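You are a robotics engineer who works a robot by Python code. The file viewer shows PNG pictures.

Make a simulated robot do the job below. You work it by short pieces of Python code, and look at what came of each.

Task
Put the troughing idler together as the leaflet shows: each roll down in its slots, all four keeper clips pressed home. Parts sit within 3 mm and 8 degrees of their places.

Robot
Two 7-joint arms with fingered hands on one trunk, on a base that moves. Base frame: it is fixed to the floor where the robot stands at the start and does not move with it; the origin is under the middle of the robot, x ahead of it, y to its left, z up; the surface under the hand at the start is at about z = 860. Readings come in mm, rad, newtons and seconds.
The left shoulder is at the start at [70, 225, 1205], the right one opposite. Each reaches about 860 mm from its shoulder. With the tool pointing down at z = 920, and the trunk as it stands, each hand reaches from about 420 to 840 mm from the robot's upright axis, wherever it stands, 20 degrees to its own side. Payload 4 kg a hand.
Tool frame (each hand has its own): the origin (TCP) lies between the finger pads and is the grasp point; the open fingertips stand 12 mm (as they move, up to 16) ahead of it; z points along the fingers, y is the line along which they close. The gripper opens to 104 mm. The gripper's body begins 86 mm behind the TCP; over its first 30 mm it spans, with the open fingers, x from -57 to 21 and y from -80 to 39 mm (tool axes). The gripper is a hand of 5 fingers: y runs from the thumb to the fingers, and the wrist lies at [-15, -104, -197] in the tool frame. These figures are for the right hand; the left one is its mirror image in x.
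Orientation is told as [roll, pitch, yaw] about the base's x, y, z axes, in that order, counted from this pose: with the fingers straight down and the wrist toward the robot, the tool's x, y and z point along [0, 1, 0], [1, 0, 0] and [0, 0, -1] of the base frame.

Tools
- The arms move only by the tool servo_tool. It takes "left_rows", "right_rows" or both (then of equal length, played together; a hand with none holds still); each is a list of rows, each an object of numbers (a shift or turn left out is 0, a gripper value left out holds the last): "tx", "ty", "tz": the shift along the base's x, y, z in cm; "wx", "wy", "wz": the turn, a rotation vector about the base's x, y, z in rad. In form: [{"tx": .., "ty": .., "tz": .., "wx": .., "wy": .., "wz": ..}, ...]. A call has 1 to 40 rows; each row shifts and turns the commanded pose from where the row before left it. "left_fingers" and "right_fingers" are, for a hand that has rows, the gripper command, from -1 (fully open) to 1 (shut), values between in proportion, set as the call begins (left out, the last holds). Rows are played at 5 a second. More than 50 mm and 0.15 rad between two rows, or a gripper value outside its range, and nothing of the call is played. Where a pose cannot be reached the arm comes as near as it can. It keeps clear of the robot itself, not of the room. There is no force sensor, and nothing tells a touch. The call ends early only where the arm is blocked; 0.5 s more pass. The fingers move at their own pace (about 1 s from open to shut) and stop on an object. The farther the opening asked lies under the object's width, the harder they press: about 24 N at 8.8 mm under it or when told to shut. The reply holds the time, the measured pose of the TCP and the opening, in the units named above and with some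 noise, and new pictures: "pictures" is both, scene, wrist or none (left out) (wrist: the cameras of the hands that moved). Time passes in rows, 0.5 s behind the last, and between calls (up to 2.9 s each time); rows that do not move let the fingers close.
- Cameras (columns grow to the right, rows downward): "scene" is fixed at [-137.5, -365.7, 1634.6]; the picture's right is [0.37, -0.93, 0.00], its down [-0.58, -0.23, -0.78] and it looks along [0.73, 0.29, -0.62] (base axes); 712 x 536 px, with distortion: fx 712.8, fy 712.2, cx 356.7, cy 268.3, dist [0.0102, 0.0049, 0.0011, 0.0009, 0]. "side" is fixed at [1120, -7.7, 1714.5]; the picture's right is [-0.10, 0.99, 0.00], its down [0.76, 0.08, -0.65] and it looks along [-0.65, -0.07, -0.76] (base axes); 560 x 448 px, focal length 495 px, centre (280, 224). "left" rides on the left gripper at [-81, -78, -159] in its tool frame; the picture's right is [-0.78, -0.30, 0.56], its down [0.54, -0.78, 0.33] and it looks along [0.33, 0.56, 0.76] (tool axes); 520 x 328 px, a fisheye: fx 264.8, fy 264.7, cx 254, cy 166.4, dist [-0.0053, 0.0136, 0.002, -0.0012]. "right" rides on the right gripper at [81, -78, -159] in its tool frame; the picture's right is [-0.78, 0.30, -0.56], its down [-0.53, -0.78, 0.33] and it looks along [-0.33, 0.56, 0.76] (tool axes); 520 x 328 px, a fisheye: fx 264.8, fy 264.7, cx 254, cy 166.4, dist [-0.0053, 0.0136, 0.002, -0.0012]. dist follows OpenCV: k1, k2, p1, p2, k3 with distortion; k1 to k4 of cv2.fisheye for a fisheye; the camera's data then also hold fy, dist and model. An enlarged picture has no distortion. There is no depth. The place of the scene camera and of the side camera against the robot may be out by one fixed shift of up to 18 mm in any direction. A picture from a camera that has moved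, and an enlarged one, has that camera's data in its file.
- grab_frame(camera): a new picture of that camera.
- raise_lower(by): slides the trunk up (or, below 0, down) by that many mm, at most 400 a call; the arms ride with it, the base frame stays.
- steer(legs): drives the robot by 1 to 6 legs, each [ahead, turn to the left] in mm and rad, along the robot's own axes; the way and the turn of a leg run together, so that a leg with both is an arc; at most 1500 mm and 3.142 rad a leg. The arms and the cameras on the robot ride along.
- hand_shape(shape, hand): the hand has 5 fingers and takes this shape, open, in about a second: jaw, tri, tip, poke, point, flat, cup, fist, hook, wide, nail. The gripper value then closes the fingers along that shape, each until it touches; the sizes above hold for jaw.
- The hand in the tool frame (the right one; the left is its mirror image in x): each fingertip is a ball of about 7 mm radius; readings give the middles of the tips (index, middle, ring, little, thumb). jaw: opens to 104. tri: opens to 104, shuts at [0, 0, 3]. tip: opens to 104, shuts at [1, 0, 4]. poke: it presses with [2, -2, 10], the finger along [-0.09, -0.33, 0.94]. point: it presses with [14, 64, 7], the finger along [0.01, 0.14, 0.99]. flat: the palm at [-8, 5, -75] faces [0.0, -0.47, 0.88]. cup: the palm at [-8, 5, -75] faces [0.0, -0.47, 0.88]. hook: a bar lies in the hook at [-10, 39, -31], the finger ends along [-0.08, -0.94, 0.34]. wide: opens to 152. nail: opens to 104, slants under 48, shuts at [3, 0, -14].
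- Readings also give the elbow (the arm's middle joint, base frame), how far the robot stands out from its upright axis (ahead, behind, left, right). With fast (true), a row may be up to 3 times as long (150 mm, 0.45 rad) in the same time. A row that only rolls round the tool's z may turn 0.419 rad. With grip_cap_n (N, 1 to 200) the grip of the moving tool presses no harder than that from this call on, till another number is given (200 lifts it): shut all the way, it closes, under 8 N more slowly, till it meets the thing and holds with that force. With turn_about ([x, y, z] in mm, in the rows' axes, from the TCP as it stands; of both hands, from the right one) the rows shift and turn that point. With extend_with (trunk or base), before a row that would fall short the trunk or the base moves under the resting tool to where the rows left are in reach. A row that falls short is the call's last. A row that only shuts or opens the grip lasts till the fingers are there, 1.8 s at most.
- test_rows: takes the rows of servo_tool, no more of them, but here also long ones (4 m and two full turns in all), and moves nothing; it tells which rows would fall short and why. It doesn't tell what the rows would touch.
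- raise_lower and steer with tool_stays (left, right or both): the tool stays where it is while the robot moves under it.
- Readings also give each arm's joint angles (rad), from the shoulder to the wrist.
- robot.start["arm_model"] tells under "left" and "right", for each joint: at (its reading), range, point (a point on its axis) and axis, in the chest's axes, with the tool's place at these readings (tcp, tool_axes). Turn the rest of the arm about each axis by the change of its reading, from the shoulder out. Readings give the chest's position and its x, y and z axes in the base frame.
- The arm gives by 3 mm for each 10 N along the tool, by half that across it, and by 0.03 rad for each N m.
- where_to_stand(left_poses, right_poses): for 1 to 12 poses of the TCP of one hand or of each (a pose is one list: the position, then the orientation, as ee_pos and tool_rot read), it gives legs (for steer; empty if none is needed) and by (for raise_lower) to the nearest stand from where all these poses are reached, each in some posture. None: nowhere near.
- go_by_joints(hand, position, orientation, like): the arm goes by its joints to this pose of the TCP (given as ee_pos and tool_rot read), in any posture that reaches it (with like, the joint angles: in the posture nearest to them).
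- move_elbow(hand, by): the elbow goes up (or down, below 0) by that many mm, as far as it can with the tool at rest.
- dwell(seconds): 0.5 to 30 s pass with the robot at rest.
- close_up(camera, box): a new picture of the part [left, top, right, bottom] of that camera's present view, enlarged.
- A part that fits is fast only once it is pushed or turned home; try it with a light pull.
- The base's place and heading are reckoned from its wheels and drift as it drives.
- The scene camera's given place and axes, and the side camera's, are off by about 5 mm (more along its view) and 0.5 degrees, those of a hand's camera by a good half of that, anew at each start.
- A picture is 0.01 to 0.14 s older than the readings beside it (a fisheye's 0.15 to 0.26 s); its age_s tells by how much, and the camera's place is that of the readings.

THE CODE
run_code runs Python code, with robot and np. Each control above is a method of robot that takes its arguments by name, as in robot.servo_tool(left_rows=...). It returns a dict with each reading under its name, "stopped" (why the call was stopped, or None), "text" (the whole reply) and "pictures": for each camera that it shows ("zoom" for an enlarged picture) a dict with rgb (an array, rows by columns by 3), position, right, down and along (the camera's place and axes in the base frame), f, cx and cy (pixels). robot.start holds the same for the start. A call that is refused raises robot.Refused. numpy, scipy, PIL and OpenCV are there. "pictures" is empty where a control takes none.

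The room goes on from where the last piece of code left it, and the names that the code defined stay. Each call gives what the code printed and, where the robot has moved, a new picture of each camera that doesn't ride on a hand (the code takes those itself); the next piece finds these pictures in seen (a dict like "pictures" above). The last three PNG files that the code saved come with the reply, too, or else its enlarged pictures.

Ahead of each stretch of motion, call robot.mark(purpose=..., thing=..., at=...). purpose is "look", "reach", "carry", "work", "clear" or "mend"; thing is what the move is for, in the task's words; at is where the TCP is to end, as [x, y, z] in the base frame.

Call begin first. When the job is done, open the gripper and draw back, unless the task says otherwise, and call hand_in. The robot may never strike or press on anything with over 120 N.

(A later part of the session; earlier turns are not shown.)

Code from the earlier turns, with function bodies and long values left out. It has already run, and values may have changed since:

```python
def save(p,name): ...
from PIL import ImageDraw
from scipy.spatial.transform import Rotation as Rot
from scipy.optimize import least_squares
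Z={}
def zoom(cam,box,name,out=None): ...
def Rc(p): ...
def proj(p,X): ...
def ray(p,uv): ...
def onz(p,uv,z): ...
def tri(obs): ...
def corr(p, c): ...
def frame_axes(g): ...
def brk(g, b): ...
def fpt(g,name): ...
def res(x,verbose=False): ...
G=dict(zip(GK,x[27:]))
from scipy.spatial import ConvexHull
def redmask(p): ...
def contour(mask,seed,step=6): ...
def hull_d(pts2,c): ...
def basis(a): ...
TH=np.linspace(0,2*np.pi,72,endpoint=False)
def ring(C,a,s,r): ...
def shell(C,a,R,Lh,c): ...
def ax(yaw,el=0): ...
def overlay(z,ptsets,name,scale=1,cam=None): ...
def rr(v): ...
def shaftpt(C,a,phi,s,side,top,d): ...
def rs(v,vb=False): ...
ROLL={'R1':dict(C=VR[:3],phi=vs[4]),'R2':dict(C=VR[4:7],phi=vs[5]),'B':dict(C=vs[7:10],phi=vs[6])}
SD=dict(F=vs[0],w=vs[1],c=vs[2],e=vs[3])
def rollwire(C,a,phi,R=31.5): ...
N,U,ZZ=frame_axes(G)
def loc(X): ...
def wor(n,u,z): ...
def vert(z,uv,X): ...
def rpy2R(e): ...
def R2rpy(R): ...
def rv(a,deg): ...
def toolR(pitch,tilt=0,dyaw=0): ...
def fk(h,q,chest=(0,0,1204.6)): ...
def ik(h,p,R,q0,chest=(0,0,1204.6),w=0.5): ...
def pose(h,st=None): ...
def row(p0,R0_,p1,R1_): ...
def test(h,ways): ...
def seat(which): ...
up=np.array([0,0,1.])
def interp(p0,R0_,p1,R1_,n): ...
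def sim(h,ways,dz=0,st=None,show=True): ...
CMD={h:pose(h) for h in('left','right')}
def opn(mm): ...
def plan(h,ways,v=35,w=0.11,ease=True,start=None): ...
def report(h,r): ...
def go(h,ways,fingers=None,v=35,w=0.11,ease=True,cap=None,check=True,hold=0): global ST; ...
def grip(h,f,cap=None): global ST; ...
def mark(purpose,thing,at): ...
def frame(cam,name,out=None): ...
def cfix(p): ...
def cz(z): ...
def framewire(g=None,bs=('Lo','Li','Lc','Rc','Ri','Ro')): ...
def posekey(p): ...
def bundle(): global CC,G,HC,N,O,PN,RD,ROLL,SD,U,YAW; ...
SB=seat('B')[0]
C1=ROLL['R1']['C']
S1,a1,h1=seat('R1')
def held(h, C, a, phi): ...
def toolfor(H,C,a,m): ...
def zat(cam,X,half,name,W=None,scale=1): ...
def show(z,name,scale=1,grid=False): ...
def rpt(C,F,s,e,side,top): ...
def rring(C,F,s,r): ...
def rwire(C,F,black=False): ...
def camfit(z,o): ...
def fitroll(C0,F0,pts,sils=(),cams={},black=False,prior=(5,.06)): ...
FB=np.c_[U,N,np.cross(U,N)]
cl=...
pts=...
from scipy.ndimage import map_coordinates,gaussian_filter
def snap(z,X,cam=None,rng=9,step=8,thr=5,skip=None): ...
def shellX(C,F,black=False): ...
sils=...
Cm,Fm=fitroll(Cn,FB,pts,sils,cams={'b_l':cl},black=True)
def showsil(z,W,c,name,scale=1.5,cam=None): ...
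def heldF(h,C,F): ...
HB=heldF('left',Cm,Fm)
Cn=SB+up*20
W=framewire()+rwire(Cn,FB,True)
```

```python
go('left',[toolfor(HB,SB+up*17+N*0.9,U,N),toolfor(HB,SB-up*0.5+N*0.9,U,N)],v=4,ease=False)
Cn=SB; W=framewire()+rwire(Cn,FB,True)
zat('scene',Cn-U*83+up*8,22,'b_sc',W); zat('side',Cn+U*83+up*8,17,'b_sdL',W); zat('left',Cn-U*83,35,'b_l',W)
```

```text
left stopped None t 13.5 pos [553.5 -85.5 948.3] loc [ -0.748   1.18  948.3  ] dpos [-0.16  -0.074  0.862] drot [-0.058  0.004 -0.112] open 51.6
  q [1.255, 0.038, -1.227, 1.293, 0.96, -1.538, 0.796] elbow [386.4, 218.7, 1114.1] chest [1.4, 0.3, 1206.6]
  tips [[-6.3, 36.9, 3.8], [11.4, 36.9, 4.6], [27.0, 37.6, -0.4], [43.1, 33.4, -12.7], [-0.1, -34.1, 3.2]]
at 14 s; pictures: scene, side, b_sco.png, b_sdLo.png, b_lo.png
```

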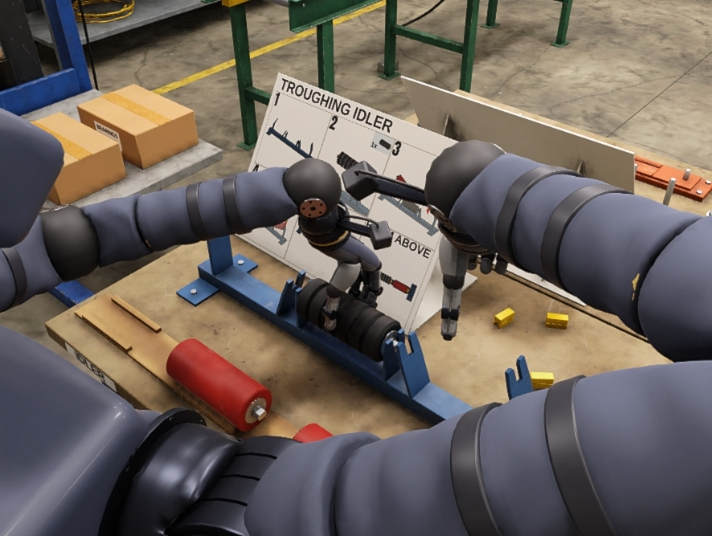

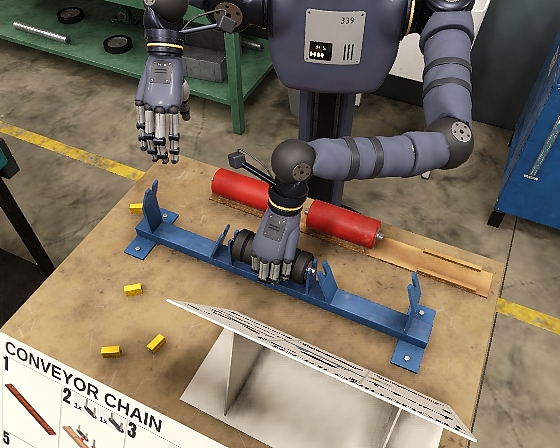

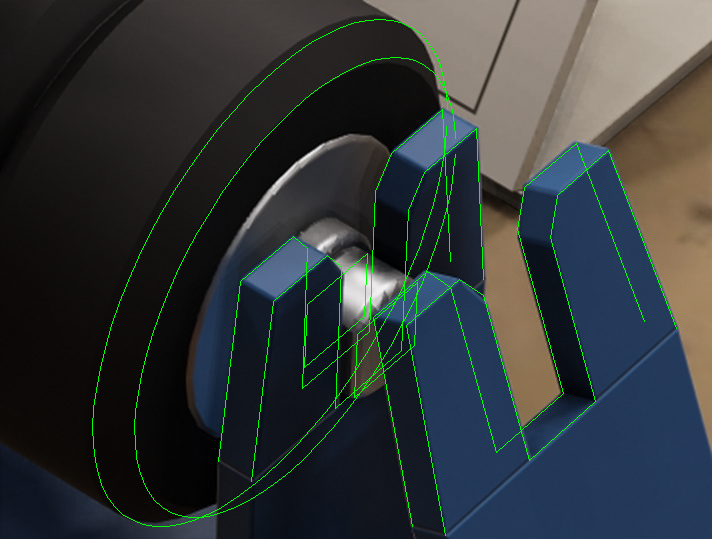

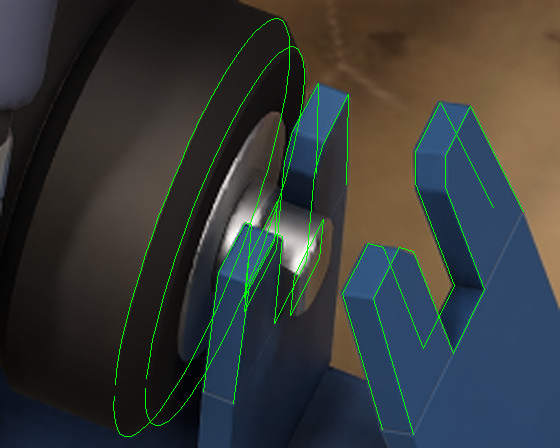

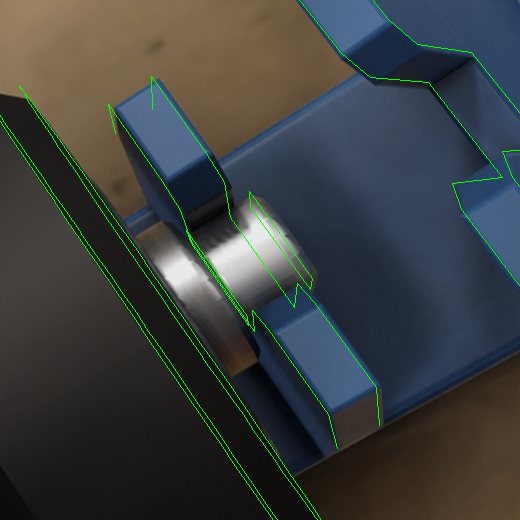

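```python
p,R=CMD['left']
mark('clear','black centre roll',p-R[:,2]*68)
go('left',[(p-up*1.0,R)],fingers=opn(86),hold=1)
Rg1=toolR(19); pg1=C1-Rg1[:,2]*2; pre=C1-Rg1[:,2]*65
mark('reach','left red wing roll',pre)
go('left',[(p-R[:,2]*45,R),(wor(0,12,1018),Rg1),(wor(-105,68,1012),Rg1),(pre,Rg1)],v=35)
F1=np.c_[U,rv(U,np.degrees(ROLL['R1']['phi']))@up,np.cross(U,rv(U,np.degrees(ROLL['R1']['phi']))@up)]
frame('left','l4'); overlay('l4',rwire(C1,F1)+framewire(),'l4.png',scale=2)
W=framewire()+rwire(SB,FB,True)
zat('scene',SB,60,'b_scall',W);zat('side',SB,45,'b_sdall',W)
```

```text
left stopped None t 15.0 pos [552.2 -84.5 947.3] loc [ -2.306   1.694 947.3  ] dpos [-1.46   0.926  0.862] drot [-0.068 -0.177  0.042] open 87.6
  q [1.271, 0.044, -1.251, 1.292, 0.981, -1.522, 0.805] elbow [387.0, 221.3, 1113.9] chest [0.6, -0.5, 1204.3]
  tips [[-6.7, 49.8, 4.9], [11.4, 50.7, 4.1], [27.5, 50.3, 1.3], [43.4, 51.2, -16.4], [0.4, -51.1, 2.7]]
left stopped None t 17.5 pos [436.7  42.1 957.7] loc [-153.162   82.996  957.7  ] dpos [ 0.094 -2.157 -0.827] drot [0.166 0.148 0.129] open 87.5
  q [1.208, 0.494, -1.258, 2.019, 1.054, -1.677, 1.059] elbow [351.5, 366.4, 1104.5] chest [0.2, -0.1, 1206.2]
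  tips [[-6.7, 49.8, 4.9], [10.7, 49.8, 3.8], [27.5, 50.3, 1.3], [43.4, 51.2, -16.4], [0.4, -51.1, 2.7]]
at 17 s; pictures: scene, side, l4.png, b_scallo.png, b_sdallo.png
```

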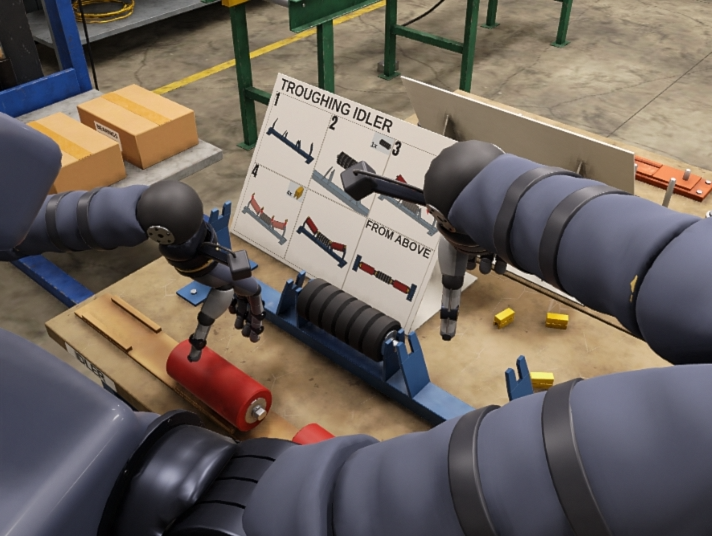

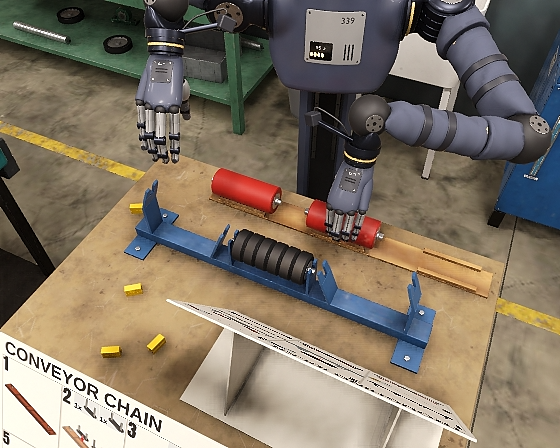

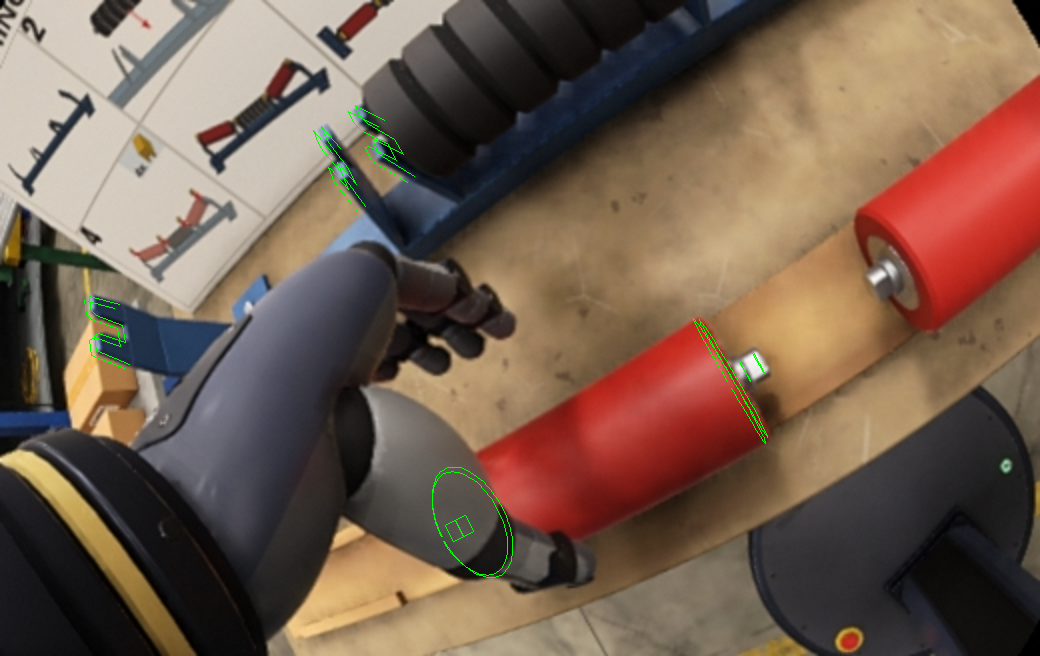

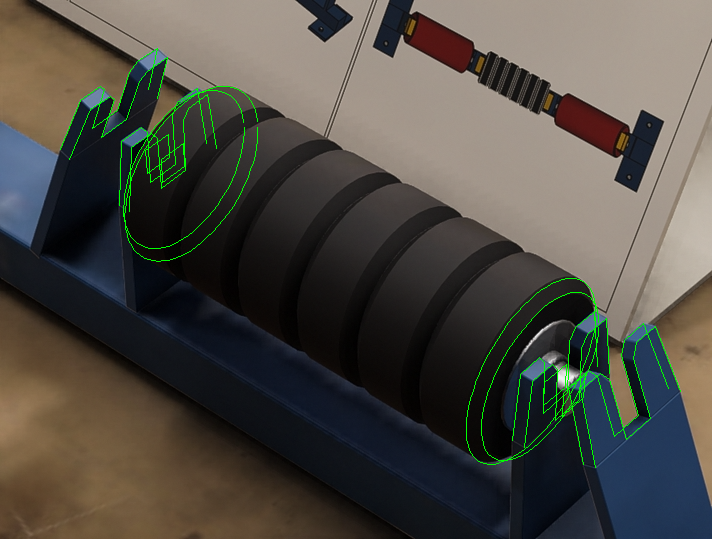

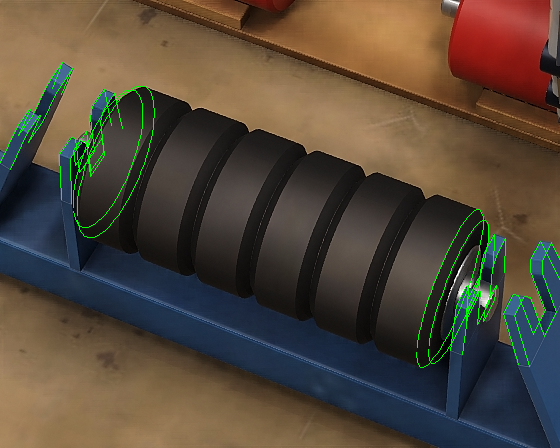

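```python
pg1=C1-Rg1[:,2]*2-U*1.5
mark('reach','left red wing roll',pg1)
go('left',[(pg1,Rg1)],v=22)
grip('left',1)
frame('left','l5'); overlay('l5',rwire(C1,F1)+framewire(),'l5.png',scale=2)
zat('scene',C1-U*83,17,'r_sc',rwire(C1,F1)); zat('side',C1,45,'r_sd',rwire(C1,F1))
```

```text
left stopped None t 18.9 pos [416.7  48.8 898.1] loc [-174.253   82.708  898.1  ] dpos [-0.053 -0.822 -0.86 ] drot [0.255 0.238 0.11 ] open 87.5
  q [1.091, 0.534, -1.335, 2.061, 0.918, -1.597, 1.084] elbow [334.0, 377.2, 1076.1] chest [0.3, -0.1, 1206.2]
  tips [[-6.7, 49.8, 4.9], [10.7, 49.8, 3.8], [27.5, 50.3, 1.3], [43.4, 51.2, -16.4], [0.4, -51.1, 2.7]]
left stopped None t 20.6 pos [419.2  49.4 899. ] loc [-172.092   84.101  899.   ] dpos [ 2.447 -0.222  0.04 ] drot [0.255 0.238 0.11 ] open 60.4
  q [1.093, 0.534, -1.335, 2.059, 0.918, -1.597, 1.082] elbow [335.4, 375.8, 1073.2] chest [0.5, -0.1, 1206.1]
  tips [[-6.4, 35.0, 3.7], [11.8, 36.6, 4.1], [27.1, 35.4, 0.2], [43.4, 33.1, -11.7], [0.2, -38.8, 3.5]]
at 21 s; pictures: scene, side, l5.png, r_sco.png, r_sdo.png
```

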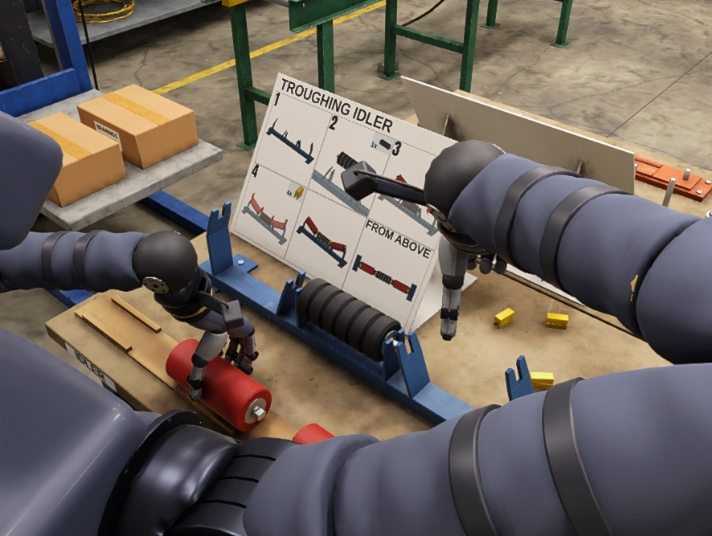

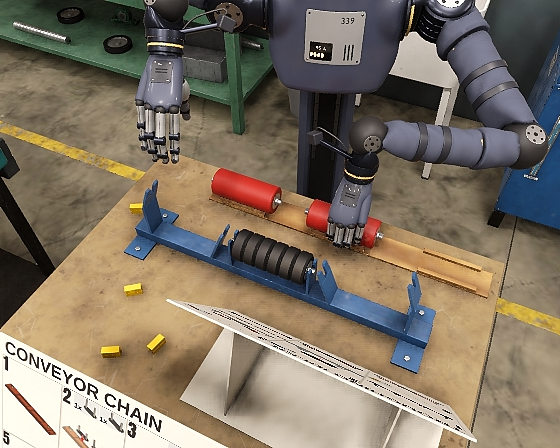

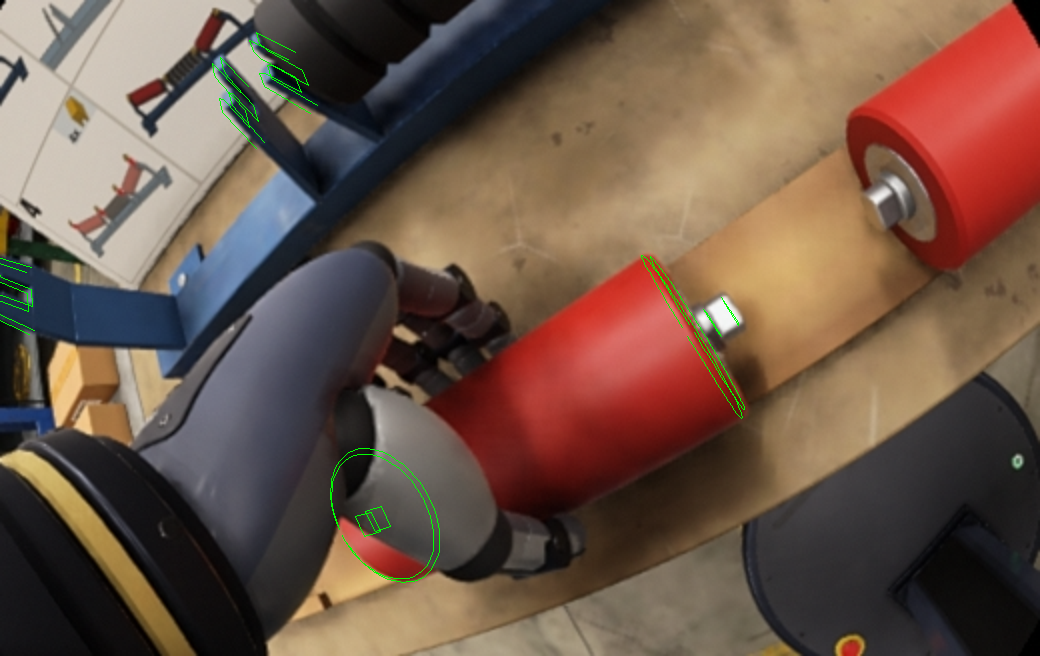

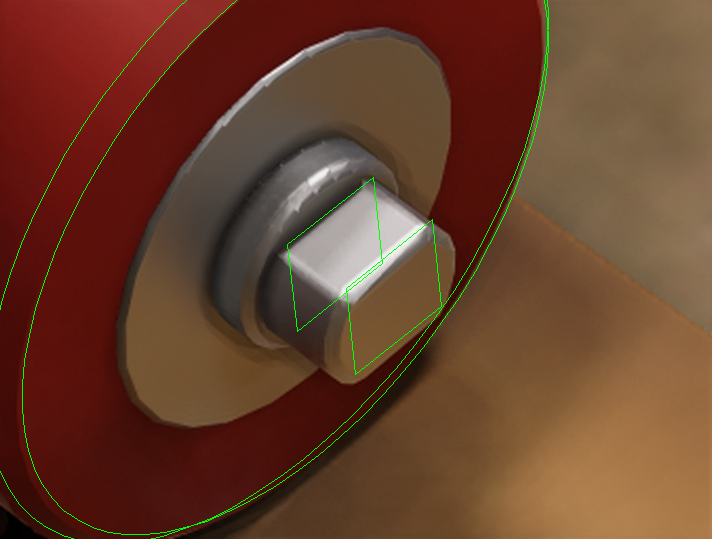

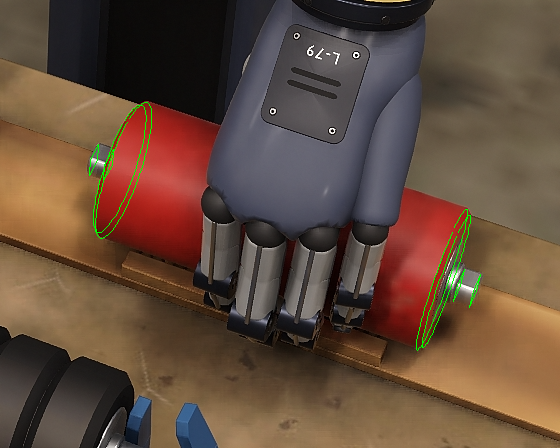

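```python
H1=heldF('left',C1,F1)
pt,Rt=toolfor(H1,S1+h1*38,a1,-N); print(np.degrees(R2rpy(Rt)), np.degrees(Rot.from_matrix(Rt@toolR(-71,20).T).as_rotvec()))
ways=[(pg1+up*50,toolR(15)),(wor(-150,115,1010),toolR(-12,6)),(wor(-90,152,1040),toolR(-50,15)),(toolfor(H1,S1+h1*60-N*15,a1,-N)[0],Rt),(pt,Rt)]
rows,out=plan('left',ways,35,.12); print(len(rows),robot.test_rows(left_rows=rows)['text'])
sim('left',ways)
for p_,R_ in out[::2]:
    C=p_+R_@H1[0]; a=R_@H1[1][:,0]; print(loc(C).round(),loc(C-a*88).round(),loc(C+a*88).round(),'wrist',loc(p_+R_@[15,-104,-197]).round(),'cam',loc(p_+R_@[-81,-78,-159]).round())
```

```text
[ 49.383 -63.277 -65.467] [-0.304 -0.744 -0.292]
18 every row is in reach
left fingertips at the last pose, as now bent (base frame): [[616.0, 54.0, 1045.0], [622.0, 69.0, 1051.0], [623.0, 84.0, 1058.0], [616.0, 102.0, 1064.0], [603.0, 90.0, 981.0]]
[417.  50. 949.] err 0.0 [ 1.16  0.55 -1.27  2.15  0.96 -1.66  1.12] elbow [ 340.  381. 1095.] wrist [ 375.   80. 1166.]
[ 450.   71. 1010.] err 0.0 [ 1.2   0.68 -1.3   2.4   0.55 -1.61  1.16] elbow [ 322.  419. 1114.] wrist [ 314.  116. 1182.]
[ 519.   86. 1040.] err 0.0 [ 1.01  0.88 -1.45  2.37 -0.4  -1.14  1.25] elbow [ 262.  467. 1088.] wrist [ 314.  161. 1089.]
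[ 592.   73. 1037.] err 0.0 [ 0.91  0.8  -1.44  1.99 -1.11 -0.85  1.69] elbow [ 264.  449. 1058.] wrist [ 393.  171. 1007.]
[ 609.   75. 1016.] err 0.0 [ 0.89  0.77 -1.44  1.89 -1.19 -0.83  1.78] elbow [ 267.  441. 1052.] wrist [410. 173. 986.]
[-175.   85.  910.] [-175.   -3.  910.] [-175.  173.  910.] wrist [-211.   99. 1132.] cam [-199.    3. 1088.]
[-174.   86.  959.] [-174.   -2.  958.] [-174.  174.  959.] wrist [-232.   98. 1176.] cam [-215.    3. 1132.]
[-163.  102.  991.] [-164.   14.  986.] [-163.  189.  995.] wrist [-267.  104. 1190.] cam [-241.   11. 1147.]
[-147.  118. 1010.] [-147.   31. 1001.] [-148.  206. 1020.] wrist [-296.  113. 1179.] cam [-261.   21. 1138.]
[-131.  131. 1025.] [-131.   44. 1010.] [-131.  218. 1039.] wrist [-312.  123. 1158.] cam [-272.   32. 1120.]
[-111.  144. 1035.] [-111.   58. 1016.] [-111.  230. 1054.] wrist [-317.  138. 1126.] cam [-273.   47. 1093.]
[ -85.  155. 1039.] [ -85.   70. 1016.] [ -85.  240. 1062.] wrist [-306.  156. 1084.] cam [-260.   65. 1056.]
[ -43.  160. 1039.] [ -43.   76. 1010.] [ -43.  243. 1067.] wrist [-267.  178. 1026.] cam [-222.   85. 1004.]
[  -6.  169. 1028.] [ -6.  86. 998.] [  -6.  252. 1058.] wrist [-228.  194.  998.] cam [-184.  100.  977.]
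at 21 s; pictures: scene, side
```

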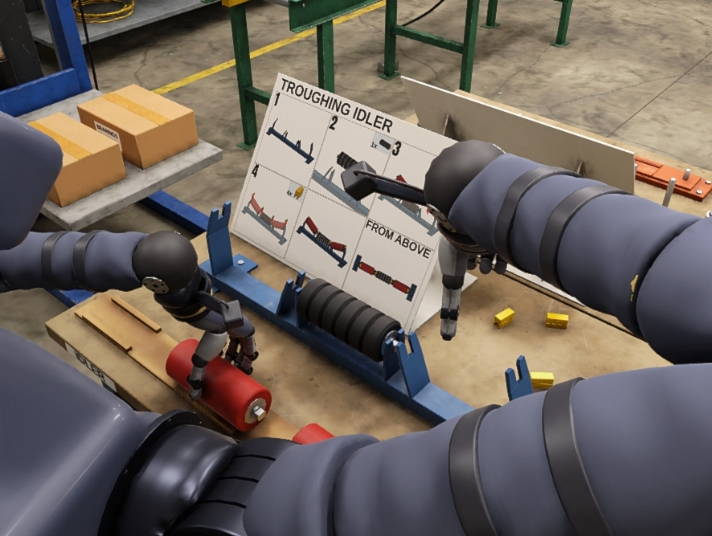

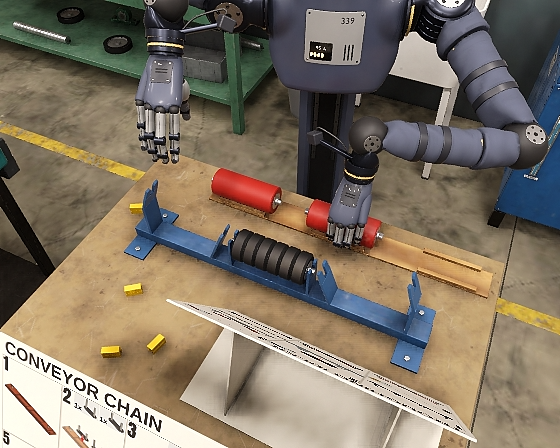

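```python
mark('carry','left red wing roll',pt)
go('left',ways,v=35,w=.12)
FT=np.c_[a1,-N,np.cross(a1,-N)]; Cn=S1+h1*38; W=framewire()+rwire(Cn,FT)
zat('scene',Cn,62,'r_scall',W);zat('side',Cn,52,'r_sdall',W)
frame('left','l6'); overlay('l6',W,'l6.png',scale=2)
```

```text
left stopped None t 25.3 pos [ 608.6   74.4 1017.5] loc [  -1.603  170.305 1017.5  ] dpos [ 0.087 -0.65   1.069] drot [-0.065  0.194  0.032] open 50.5
  q [0.904, 0.775, -1.45, 1.897, -1.173, -0.84, 1.768] elbow [267.3, 443.8, 1055.1] chest [0.9, -0.8, 1205.6]
  tips [[-6.0, 32.7, 4.0], [11.0, 32.6, 3.8], [26.9, 32.9, -0.3], [43.4, 29.6, -13.9], [0.2, -38.8, 3.5]]
at 25 s; pictures: scene, side, r_scallo.png, r_sdallo.png, l6.png
```

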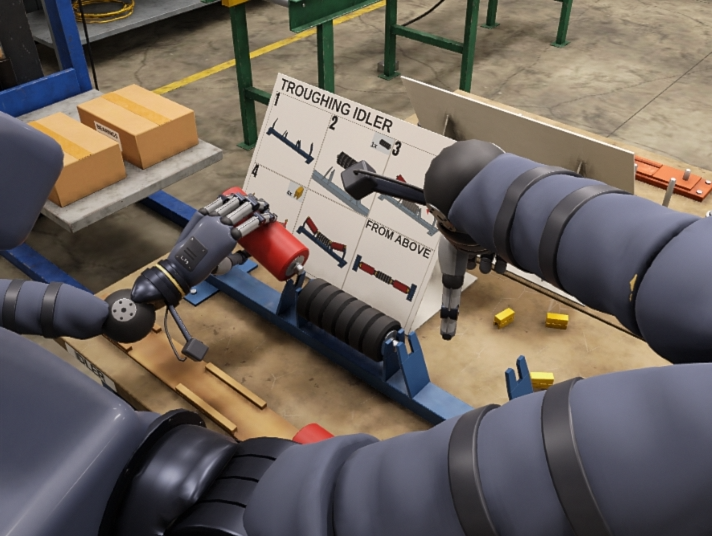

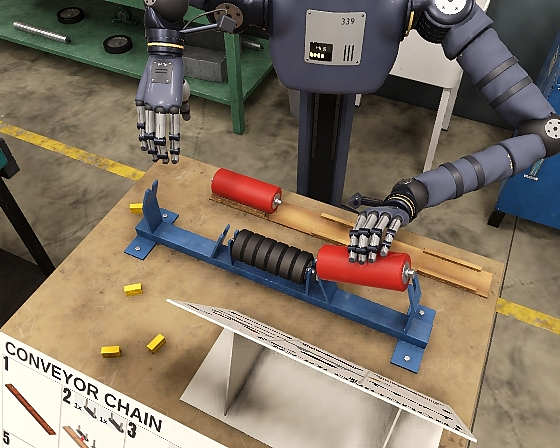

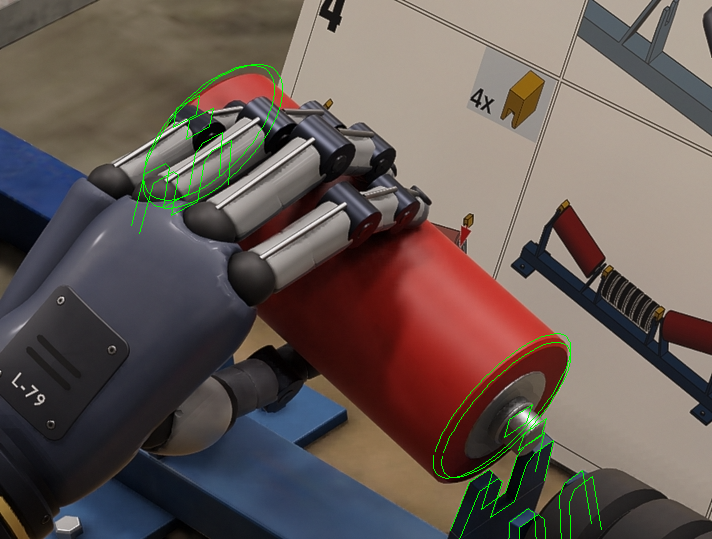

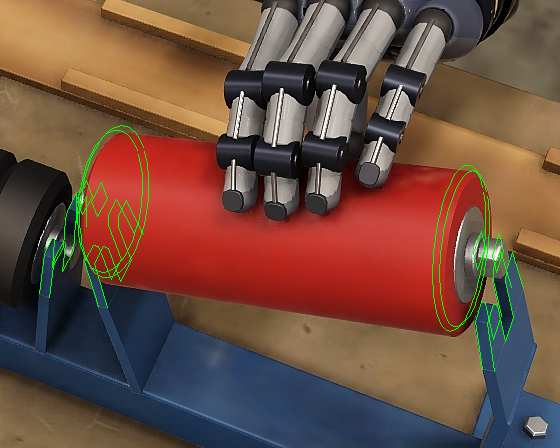

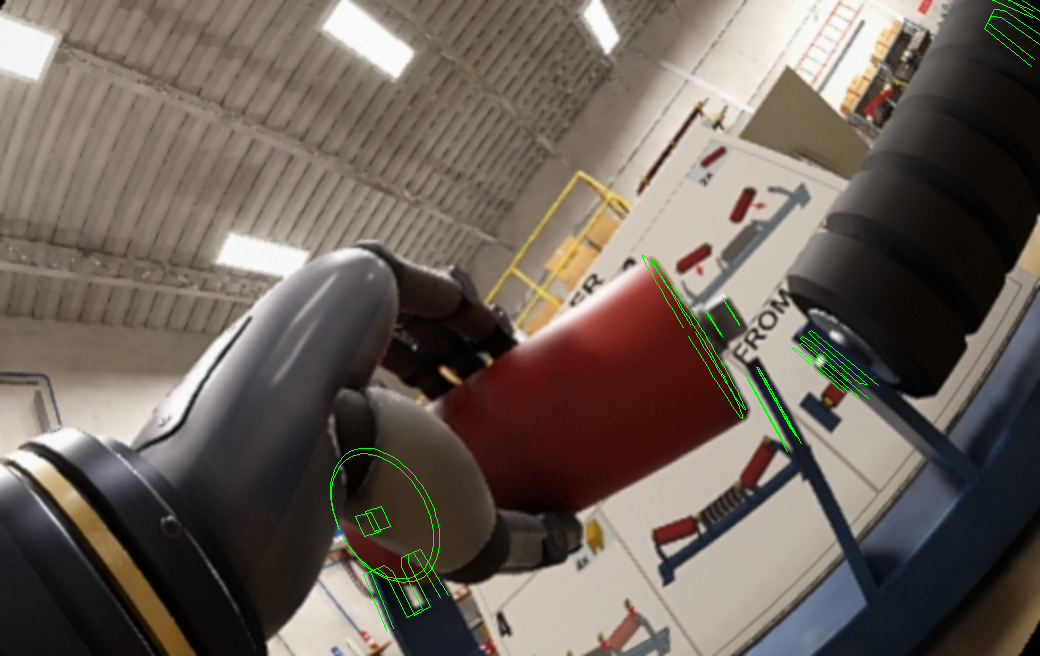

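```python
zat('scene',Cn-a1*83-h1*8,19,'r_sc'); zat('side',Cn+a1*83-h1*8,16,'r_sd'); zat('left',Cn-a1*83-h1*22,45,'r_l')
```

```text
at 25 s; pictures: r_sc.png, r_sd.png, r_l.png
```

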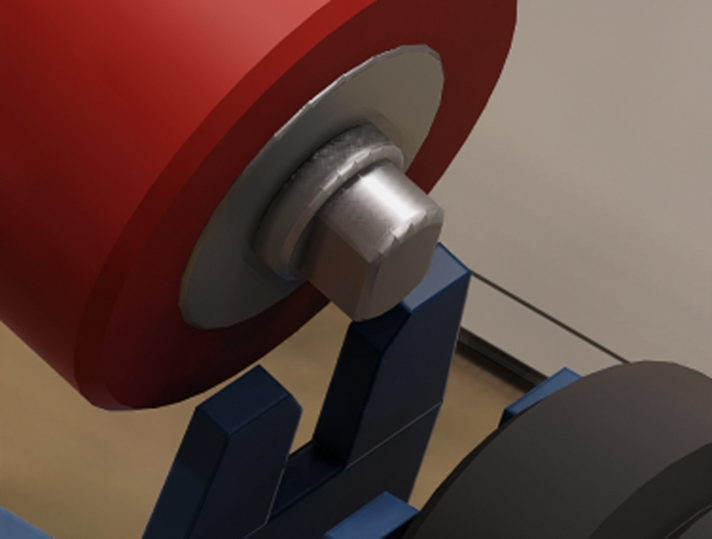

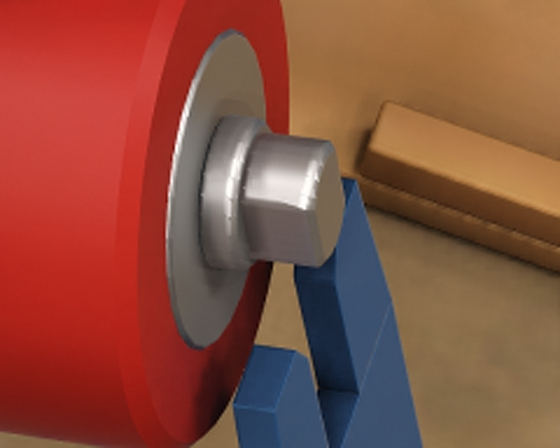

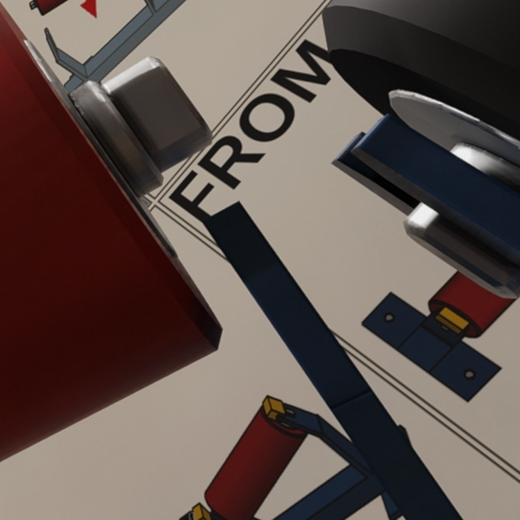

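```python
pts=[('r_sc',-1,'c',1,1,(319,220)),('r_sc',-1,'e',1,1,(372,261)),('r_sc',-1,'c',-1,1,(301,277)),('r_sc',-1,'e',-1,1,(355,318)),('r_sc',-1,'e',1,-1,(440,208)),
('r_sd',1,'c',1,-1,(244,199)),('r_sd',1,'e',1,-1,(305,210)),('r_sd',1,'c',-1,-1,(250,258)),('r_sd',1,'e',-1,-1,(312,266)),('r_sd',1,'e',1,1,(326,141))]
sils=[('r_scall',contour(redmask(Z['r_scall']),(400,330))),('r_sdall',contour(redmask(Z['r_sdall']),(280,270))),('r_scall',contour(redmask(Z['r_scall']),(245,85),3))]
Cm,Fm=fitroll(Cn,FT,pts,sils)
sils=[('r_scall',snap('r_scall',shellX(Cm,Fm),rng=5,skip=[(0,103,440,330),(500,380,560,470)])),('r_sdall',snap('r_sdall',shellX(Cm,Fm),rng=5,skip=[(200,0,430,200),(470,220,520,290)]))]
Cm,Fm=fitroll(Cn,FT,pts,sils)
for s in(-1,1): print(FT.T@(Cm+s*Fm[:,0]*83-S1))
W=framewire()+rwire(Cm,Fm)
overlay('r_sc',W,'a.png');overlay('r_sd',W,'b.png',1.3);overlay('r_l',W,'c.png',1.5)
```

```text
cost 378.6 461 shift(a,m,c) [ 0.251  0.499 -3.72 ] turn deg (a,m,c) [-1.228  0.625  0.549] sd [0.074 0.067 0.082] [0.336 0.873 0.338]
cost 13.8 200 shift(a,m,c) [ 0.244  0.452 -3.845] turn deg (a,m,c) [-1.781  0.595  0.578] sd [0.089 0.069 0.097] [0.348 0.897 0.351]
[-82.747  -0.371  35.03 ]
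[83.235  1.275 33.28 ]
at 25 s; pictures: a.png, b.png, c.png
```

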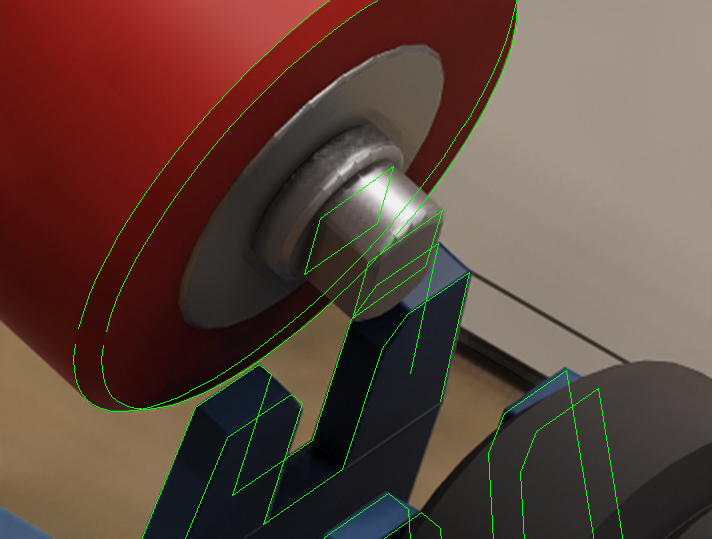

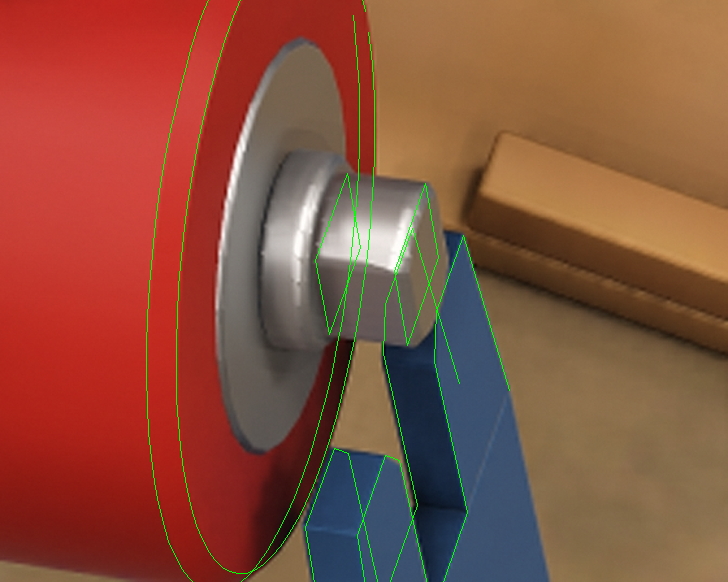

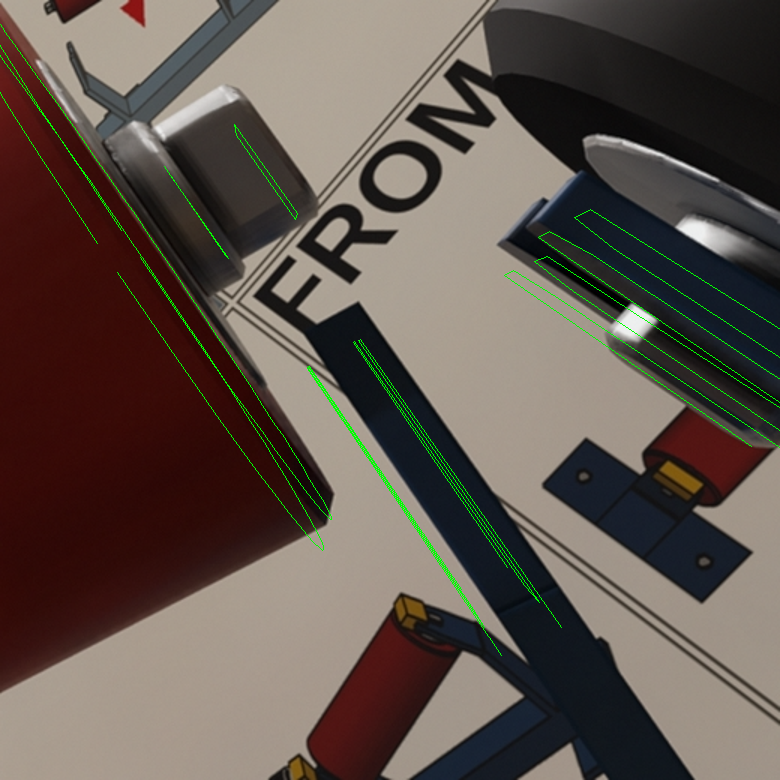

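```python
H1=heldF('left',Cm,Fm)
mark('carry','left red wing roll',toolfor(H1,S1,a1,-N)[0])
go('left',[toolfor(H1,S1+h1*30,a1,-N),toolfor(H1,S1+h1*17,a1,-N)],v=4,w=.015,ease=False)
Cn=S1+h1*17; W=framewire()+rwire(Cn,FT)
zat('scene',Cn-a1*83,19,'r_sc',W); zat('side',Cn+a1*83,16,'r_sd',W); zat('left',Cn-a1*83,45,'r_l')
```

```text
left stopped None t 27.1 pos [ 611.3   79.9 1000.1] loc [  -0.873  176.388 1000.1  ] dpos [ 0.399 -0.233 -0.135] drot [0.047 0.165 0.174] open 50.5
  q [0.892, 0.782, -1.456, 1.878, -1.173, -0.817, 1.773] elbow [265.4, 442.6, 1048.7] chest [1.3, -0.9, 1205.6]
  tips [[-6.0, 32.7, 4.0], [11.0, 32.6, 3.8], [28.8, 32.4, -0.1], [43.4, 29.6, -13.9], [0.2, -38.8, 3.5]]
at 27 s; pictures: scene, side, r_sco.png, r_sdo.png, r_l.png
```

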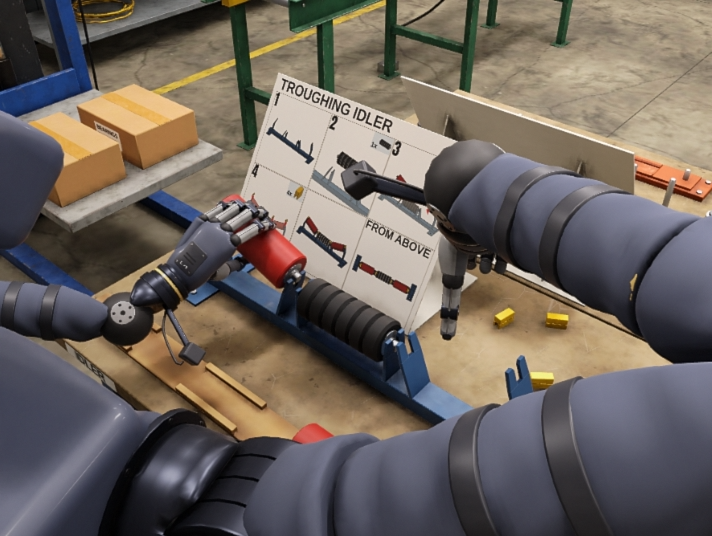

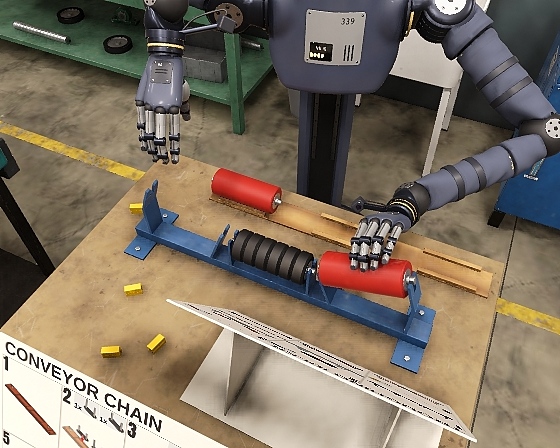

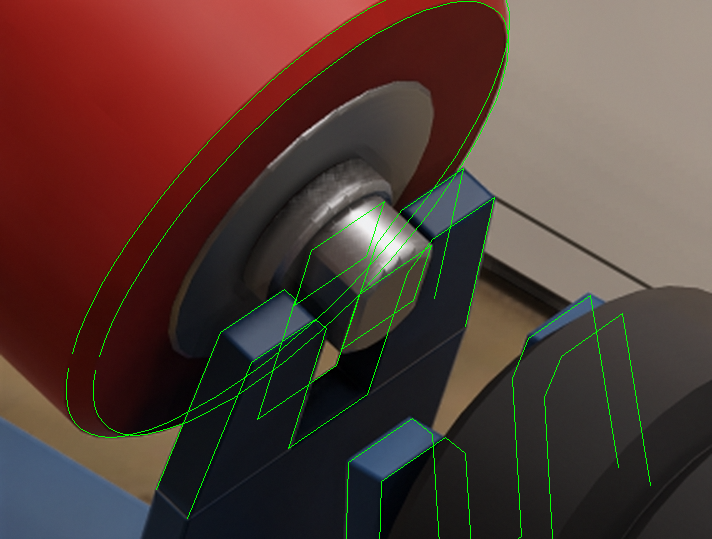

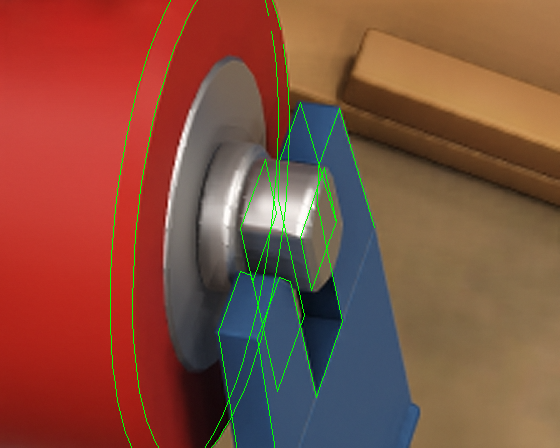

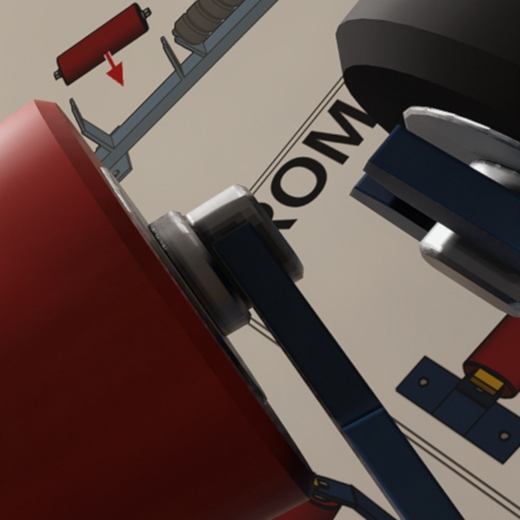

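```python
go('left',[toolfor(H1,S1-h1*1.5,a1,-N)],v=4,ease=False)
W=framewire()+rwire(S1,FT)
zat('scene',S1-a1*83+h1*5,19,'r_sc',W); zat('side',S1+a1*83+h1*5,16,'r_sd',W); zat('left',S1-a1*83,45,'r_l')
```

```text
left stopped None t 28.5 pos [612.7  85.2 985.7] loc [ -1.304 181.853 985.7  ] dpos [-0.289 -0.893  2.853] drot [ 0.006 -0.009 -0.147] open 50.5
  q [0.866, 0.78, -1.457, 1.833, -1.246, -0.817, 1.84] elbow [260.8, 440.0, 1044.7] chest [2.2, 0.1, 1204.2]
  tips [[-7.6, 32.4, 3.5], [11.2, 33.4, 4.4], [28.3, 33.1, 0.2], [43.4, 29.6, -13.9], [0.2, -38.8, 3.5]]
at 29 s; pictures: scene, side, r_sco.png, r_sdo.png, r_l.png
```

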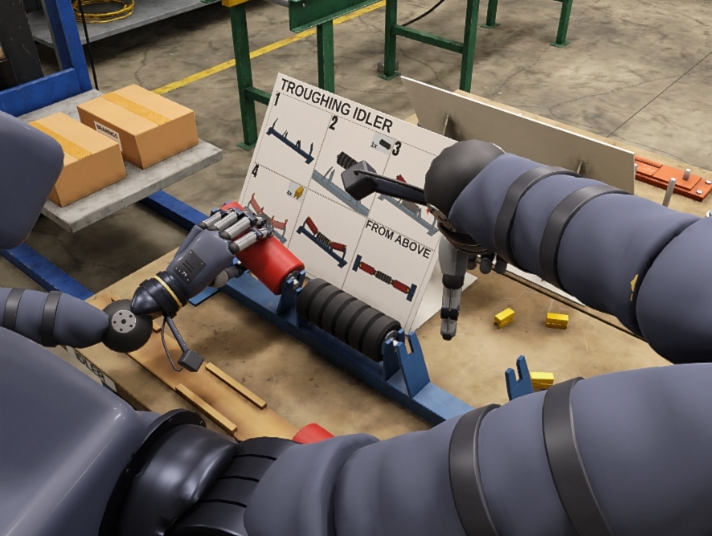

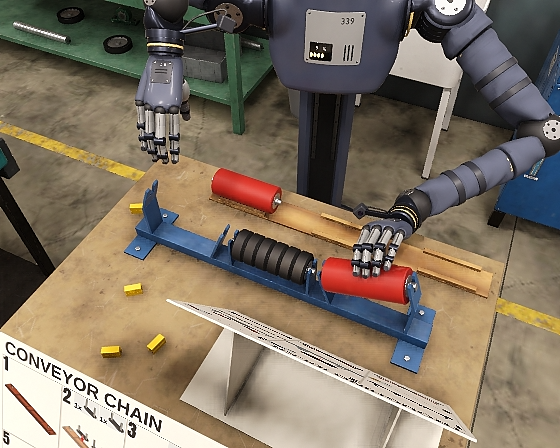

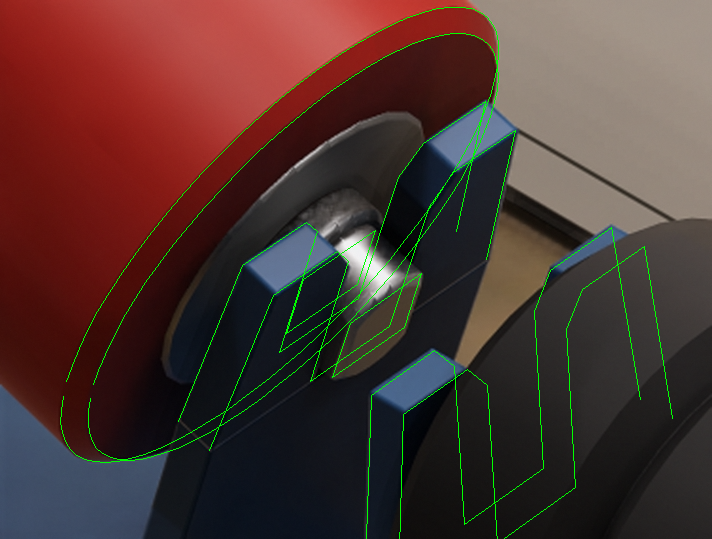

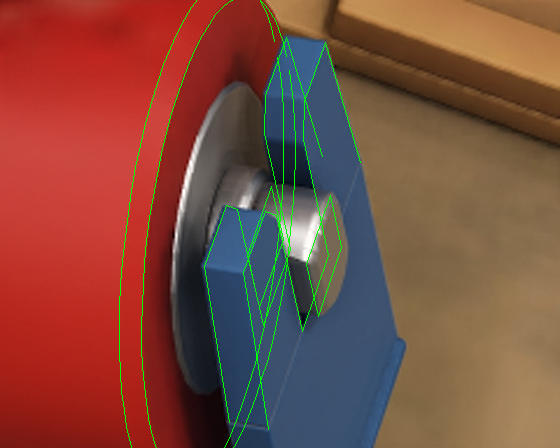

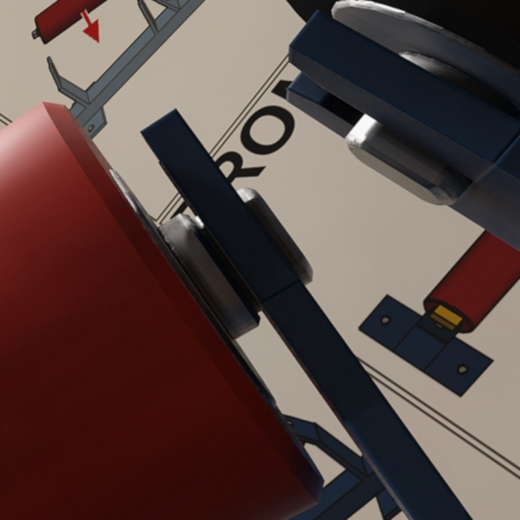

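```python
zoom('side',[122,198,152,220],'sdC4');zoom('side',[118,278,148,302],'sdC3');zoom('side',[95,327,172,365],'sdC12')
```

```text
at 29 s; pictures: sdC4.png, sdC3.png, sdC12.png
```

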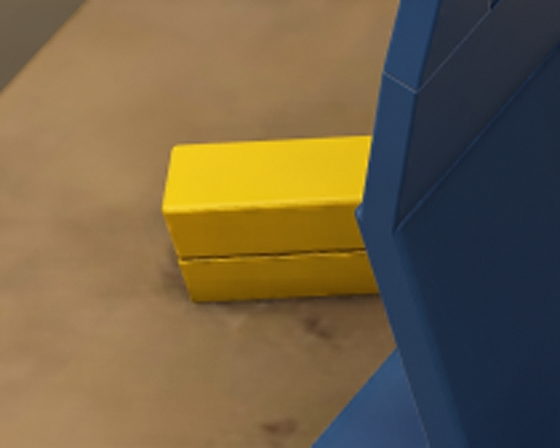

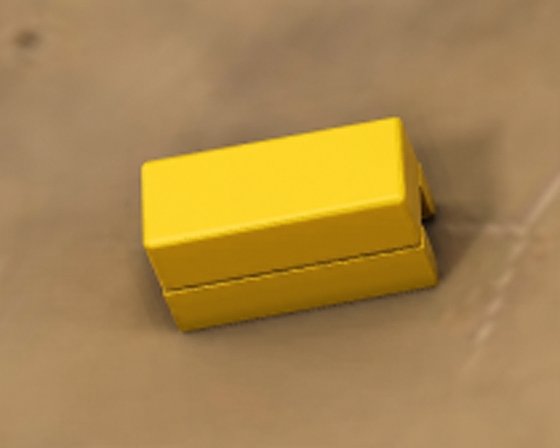

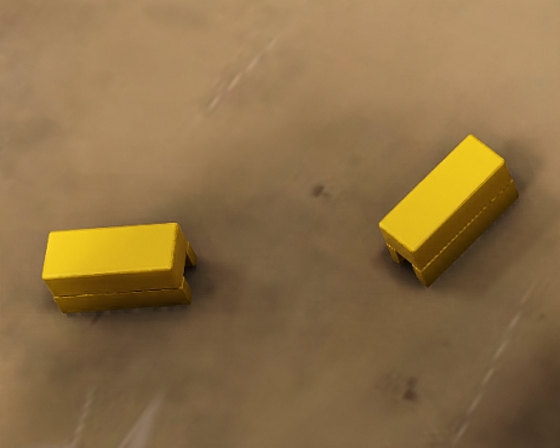

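```python
zoom('scene',[524,364,562,396],'scC3');zoom('right',[212,288,246,322],'rC4');zoom('right',[226,170,258,202],'rC3')
```

```text
at 29 s; pictures: scC3.png, rC4.png, rC3.png
```

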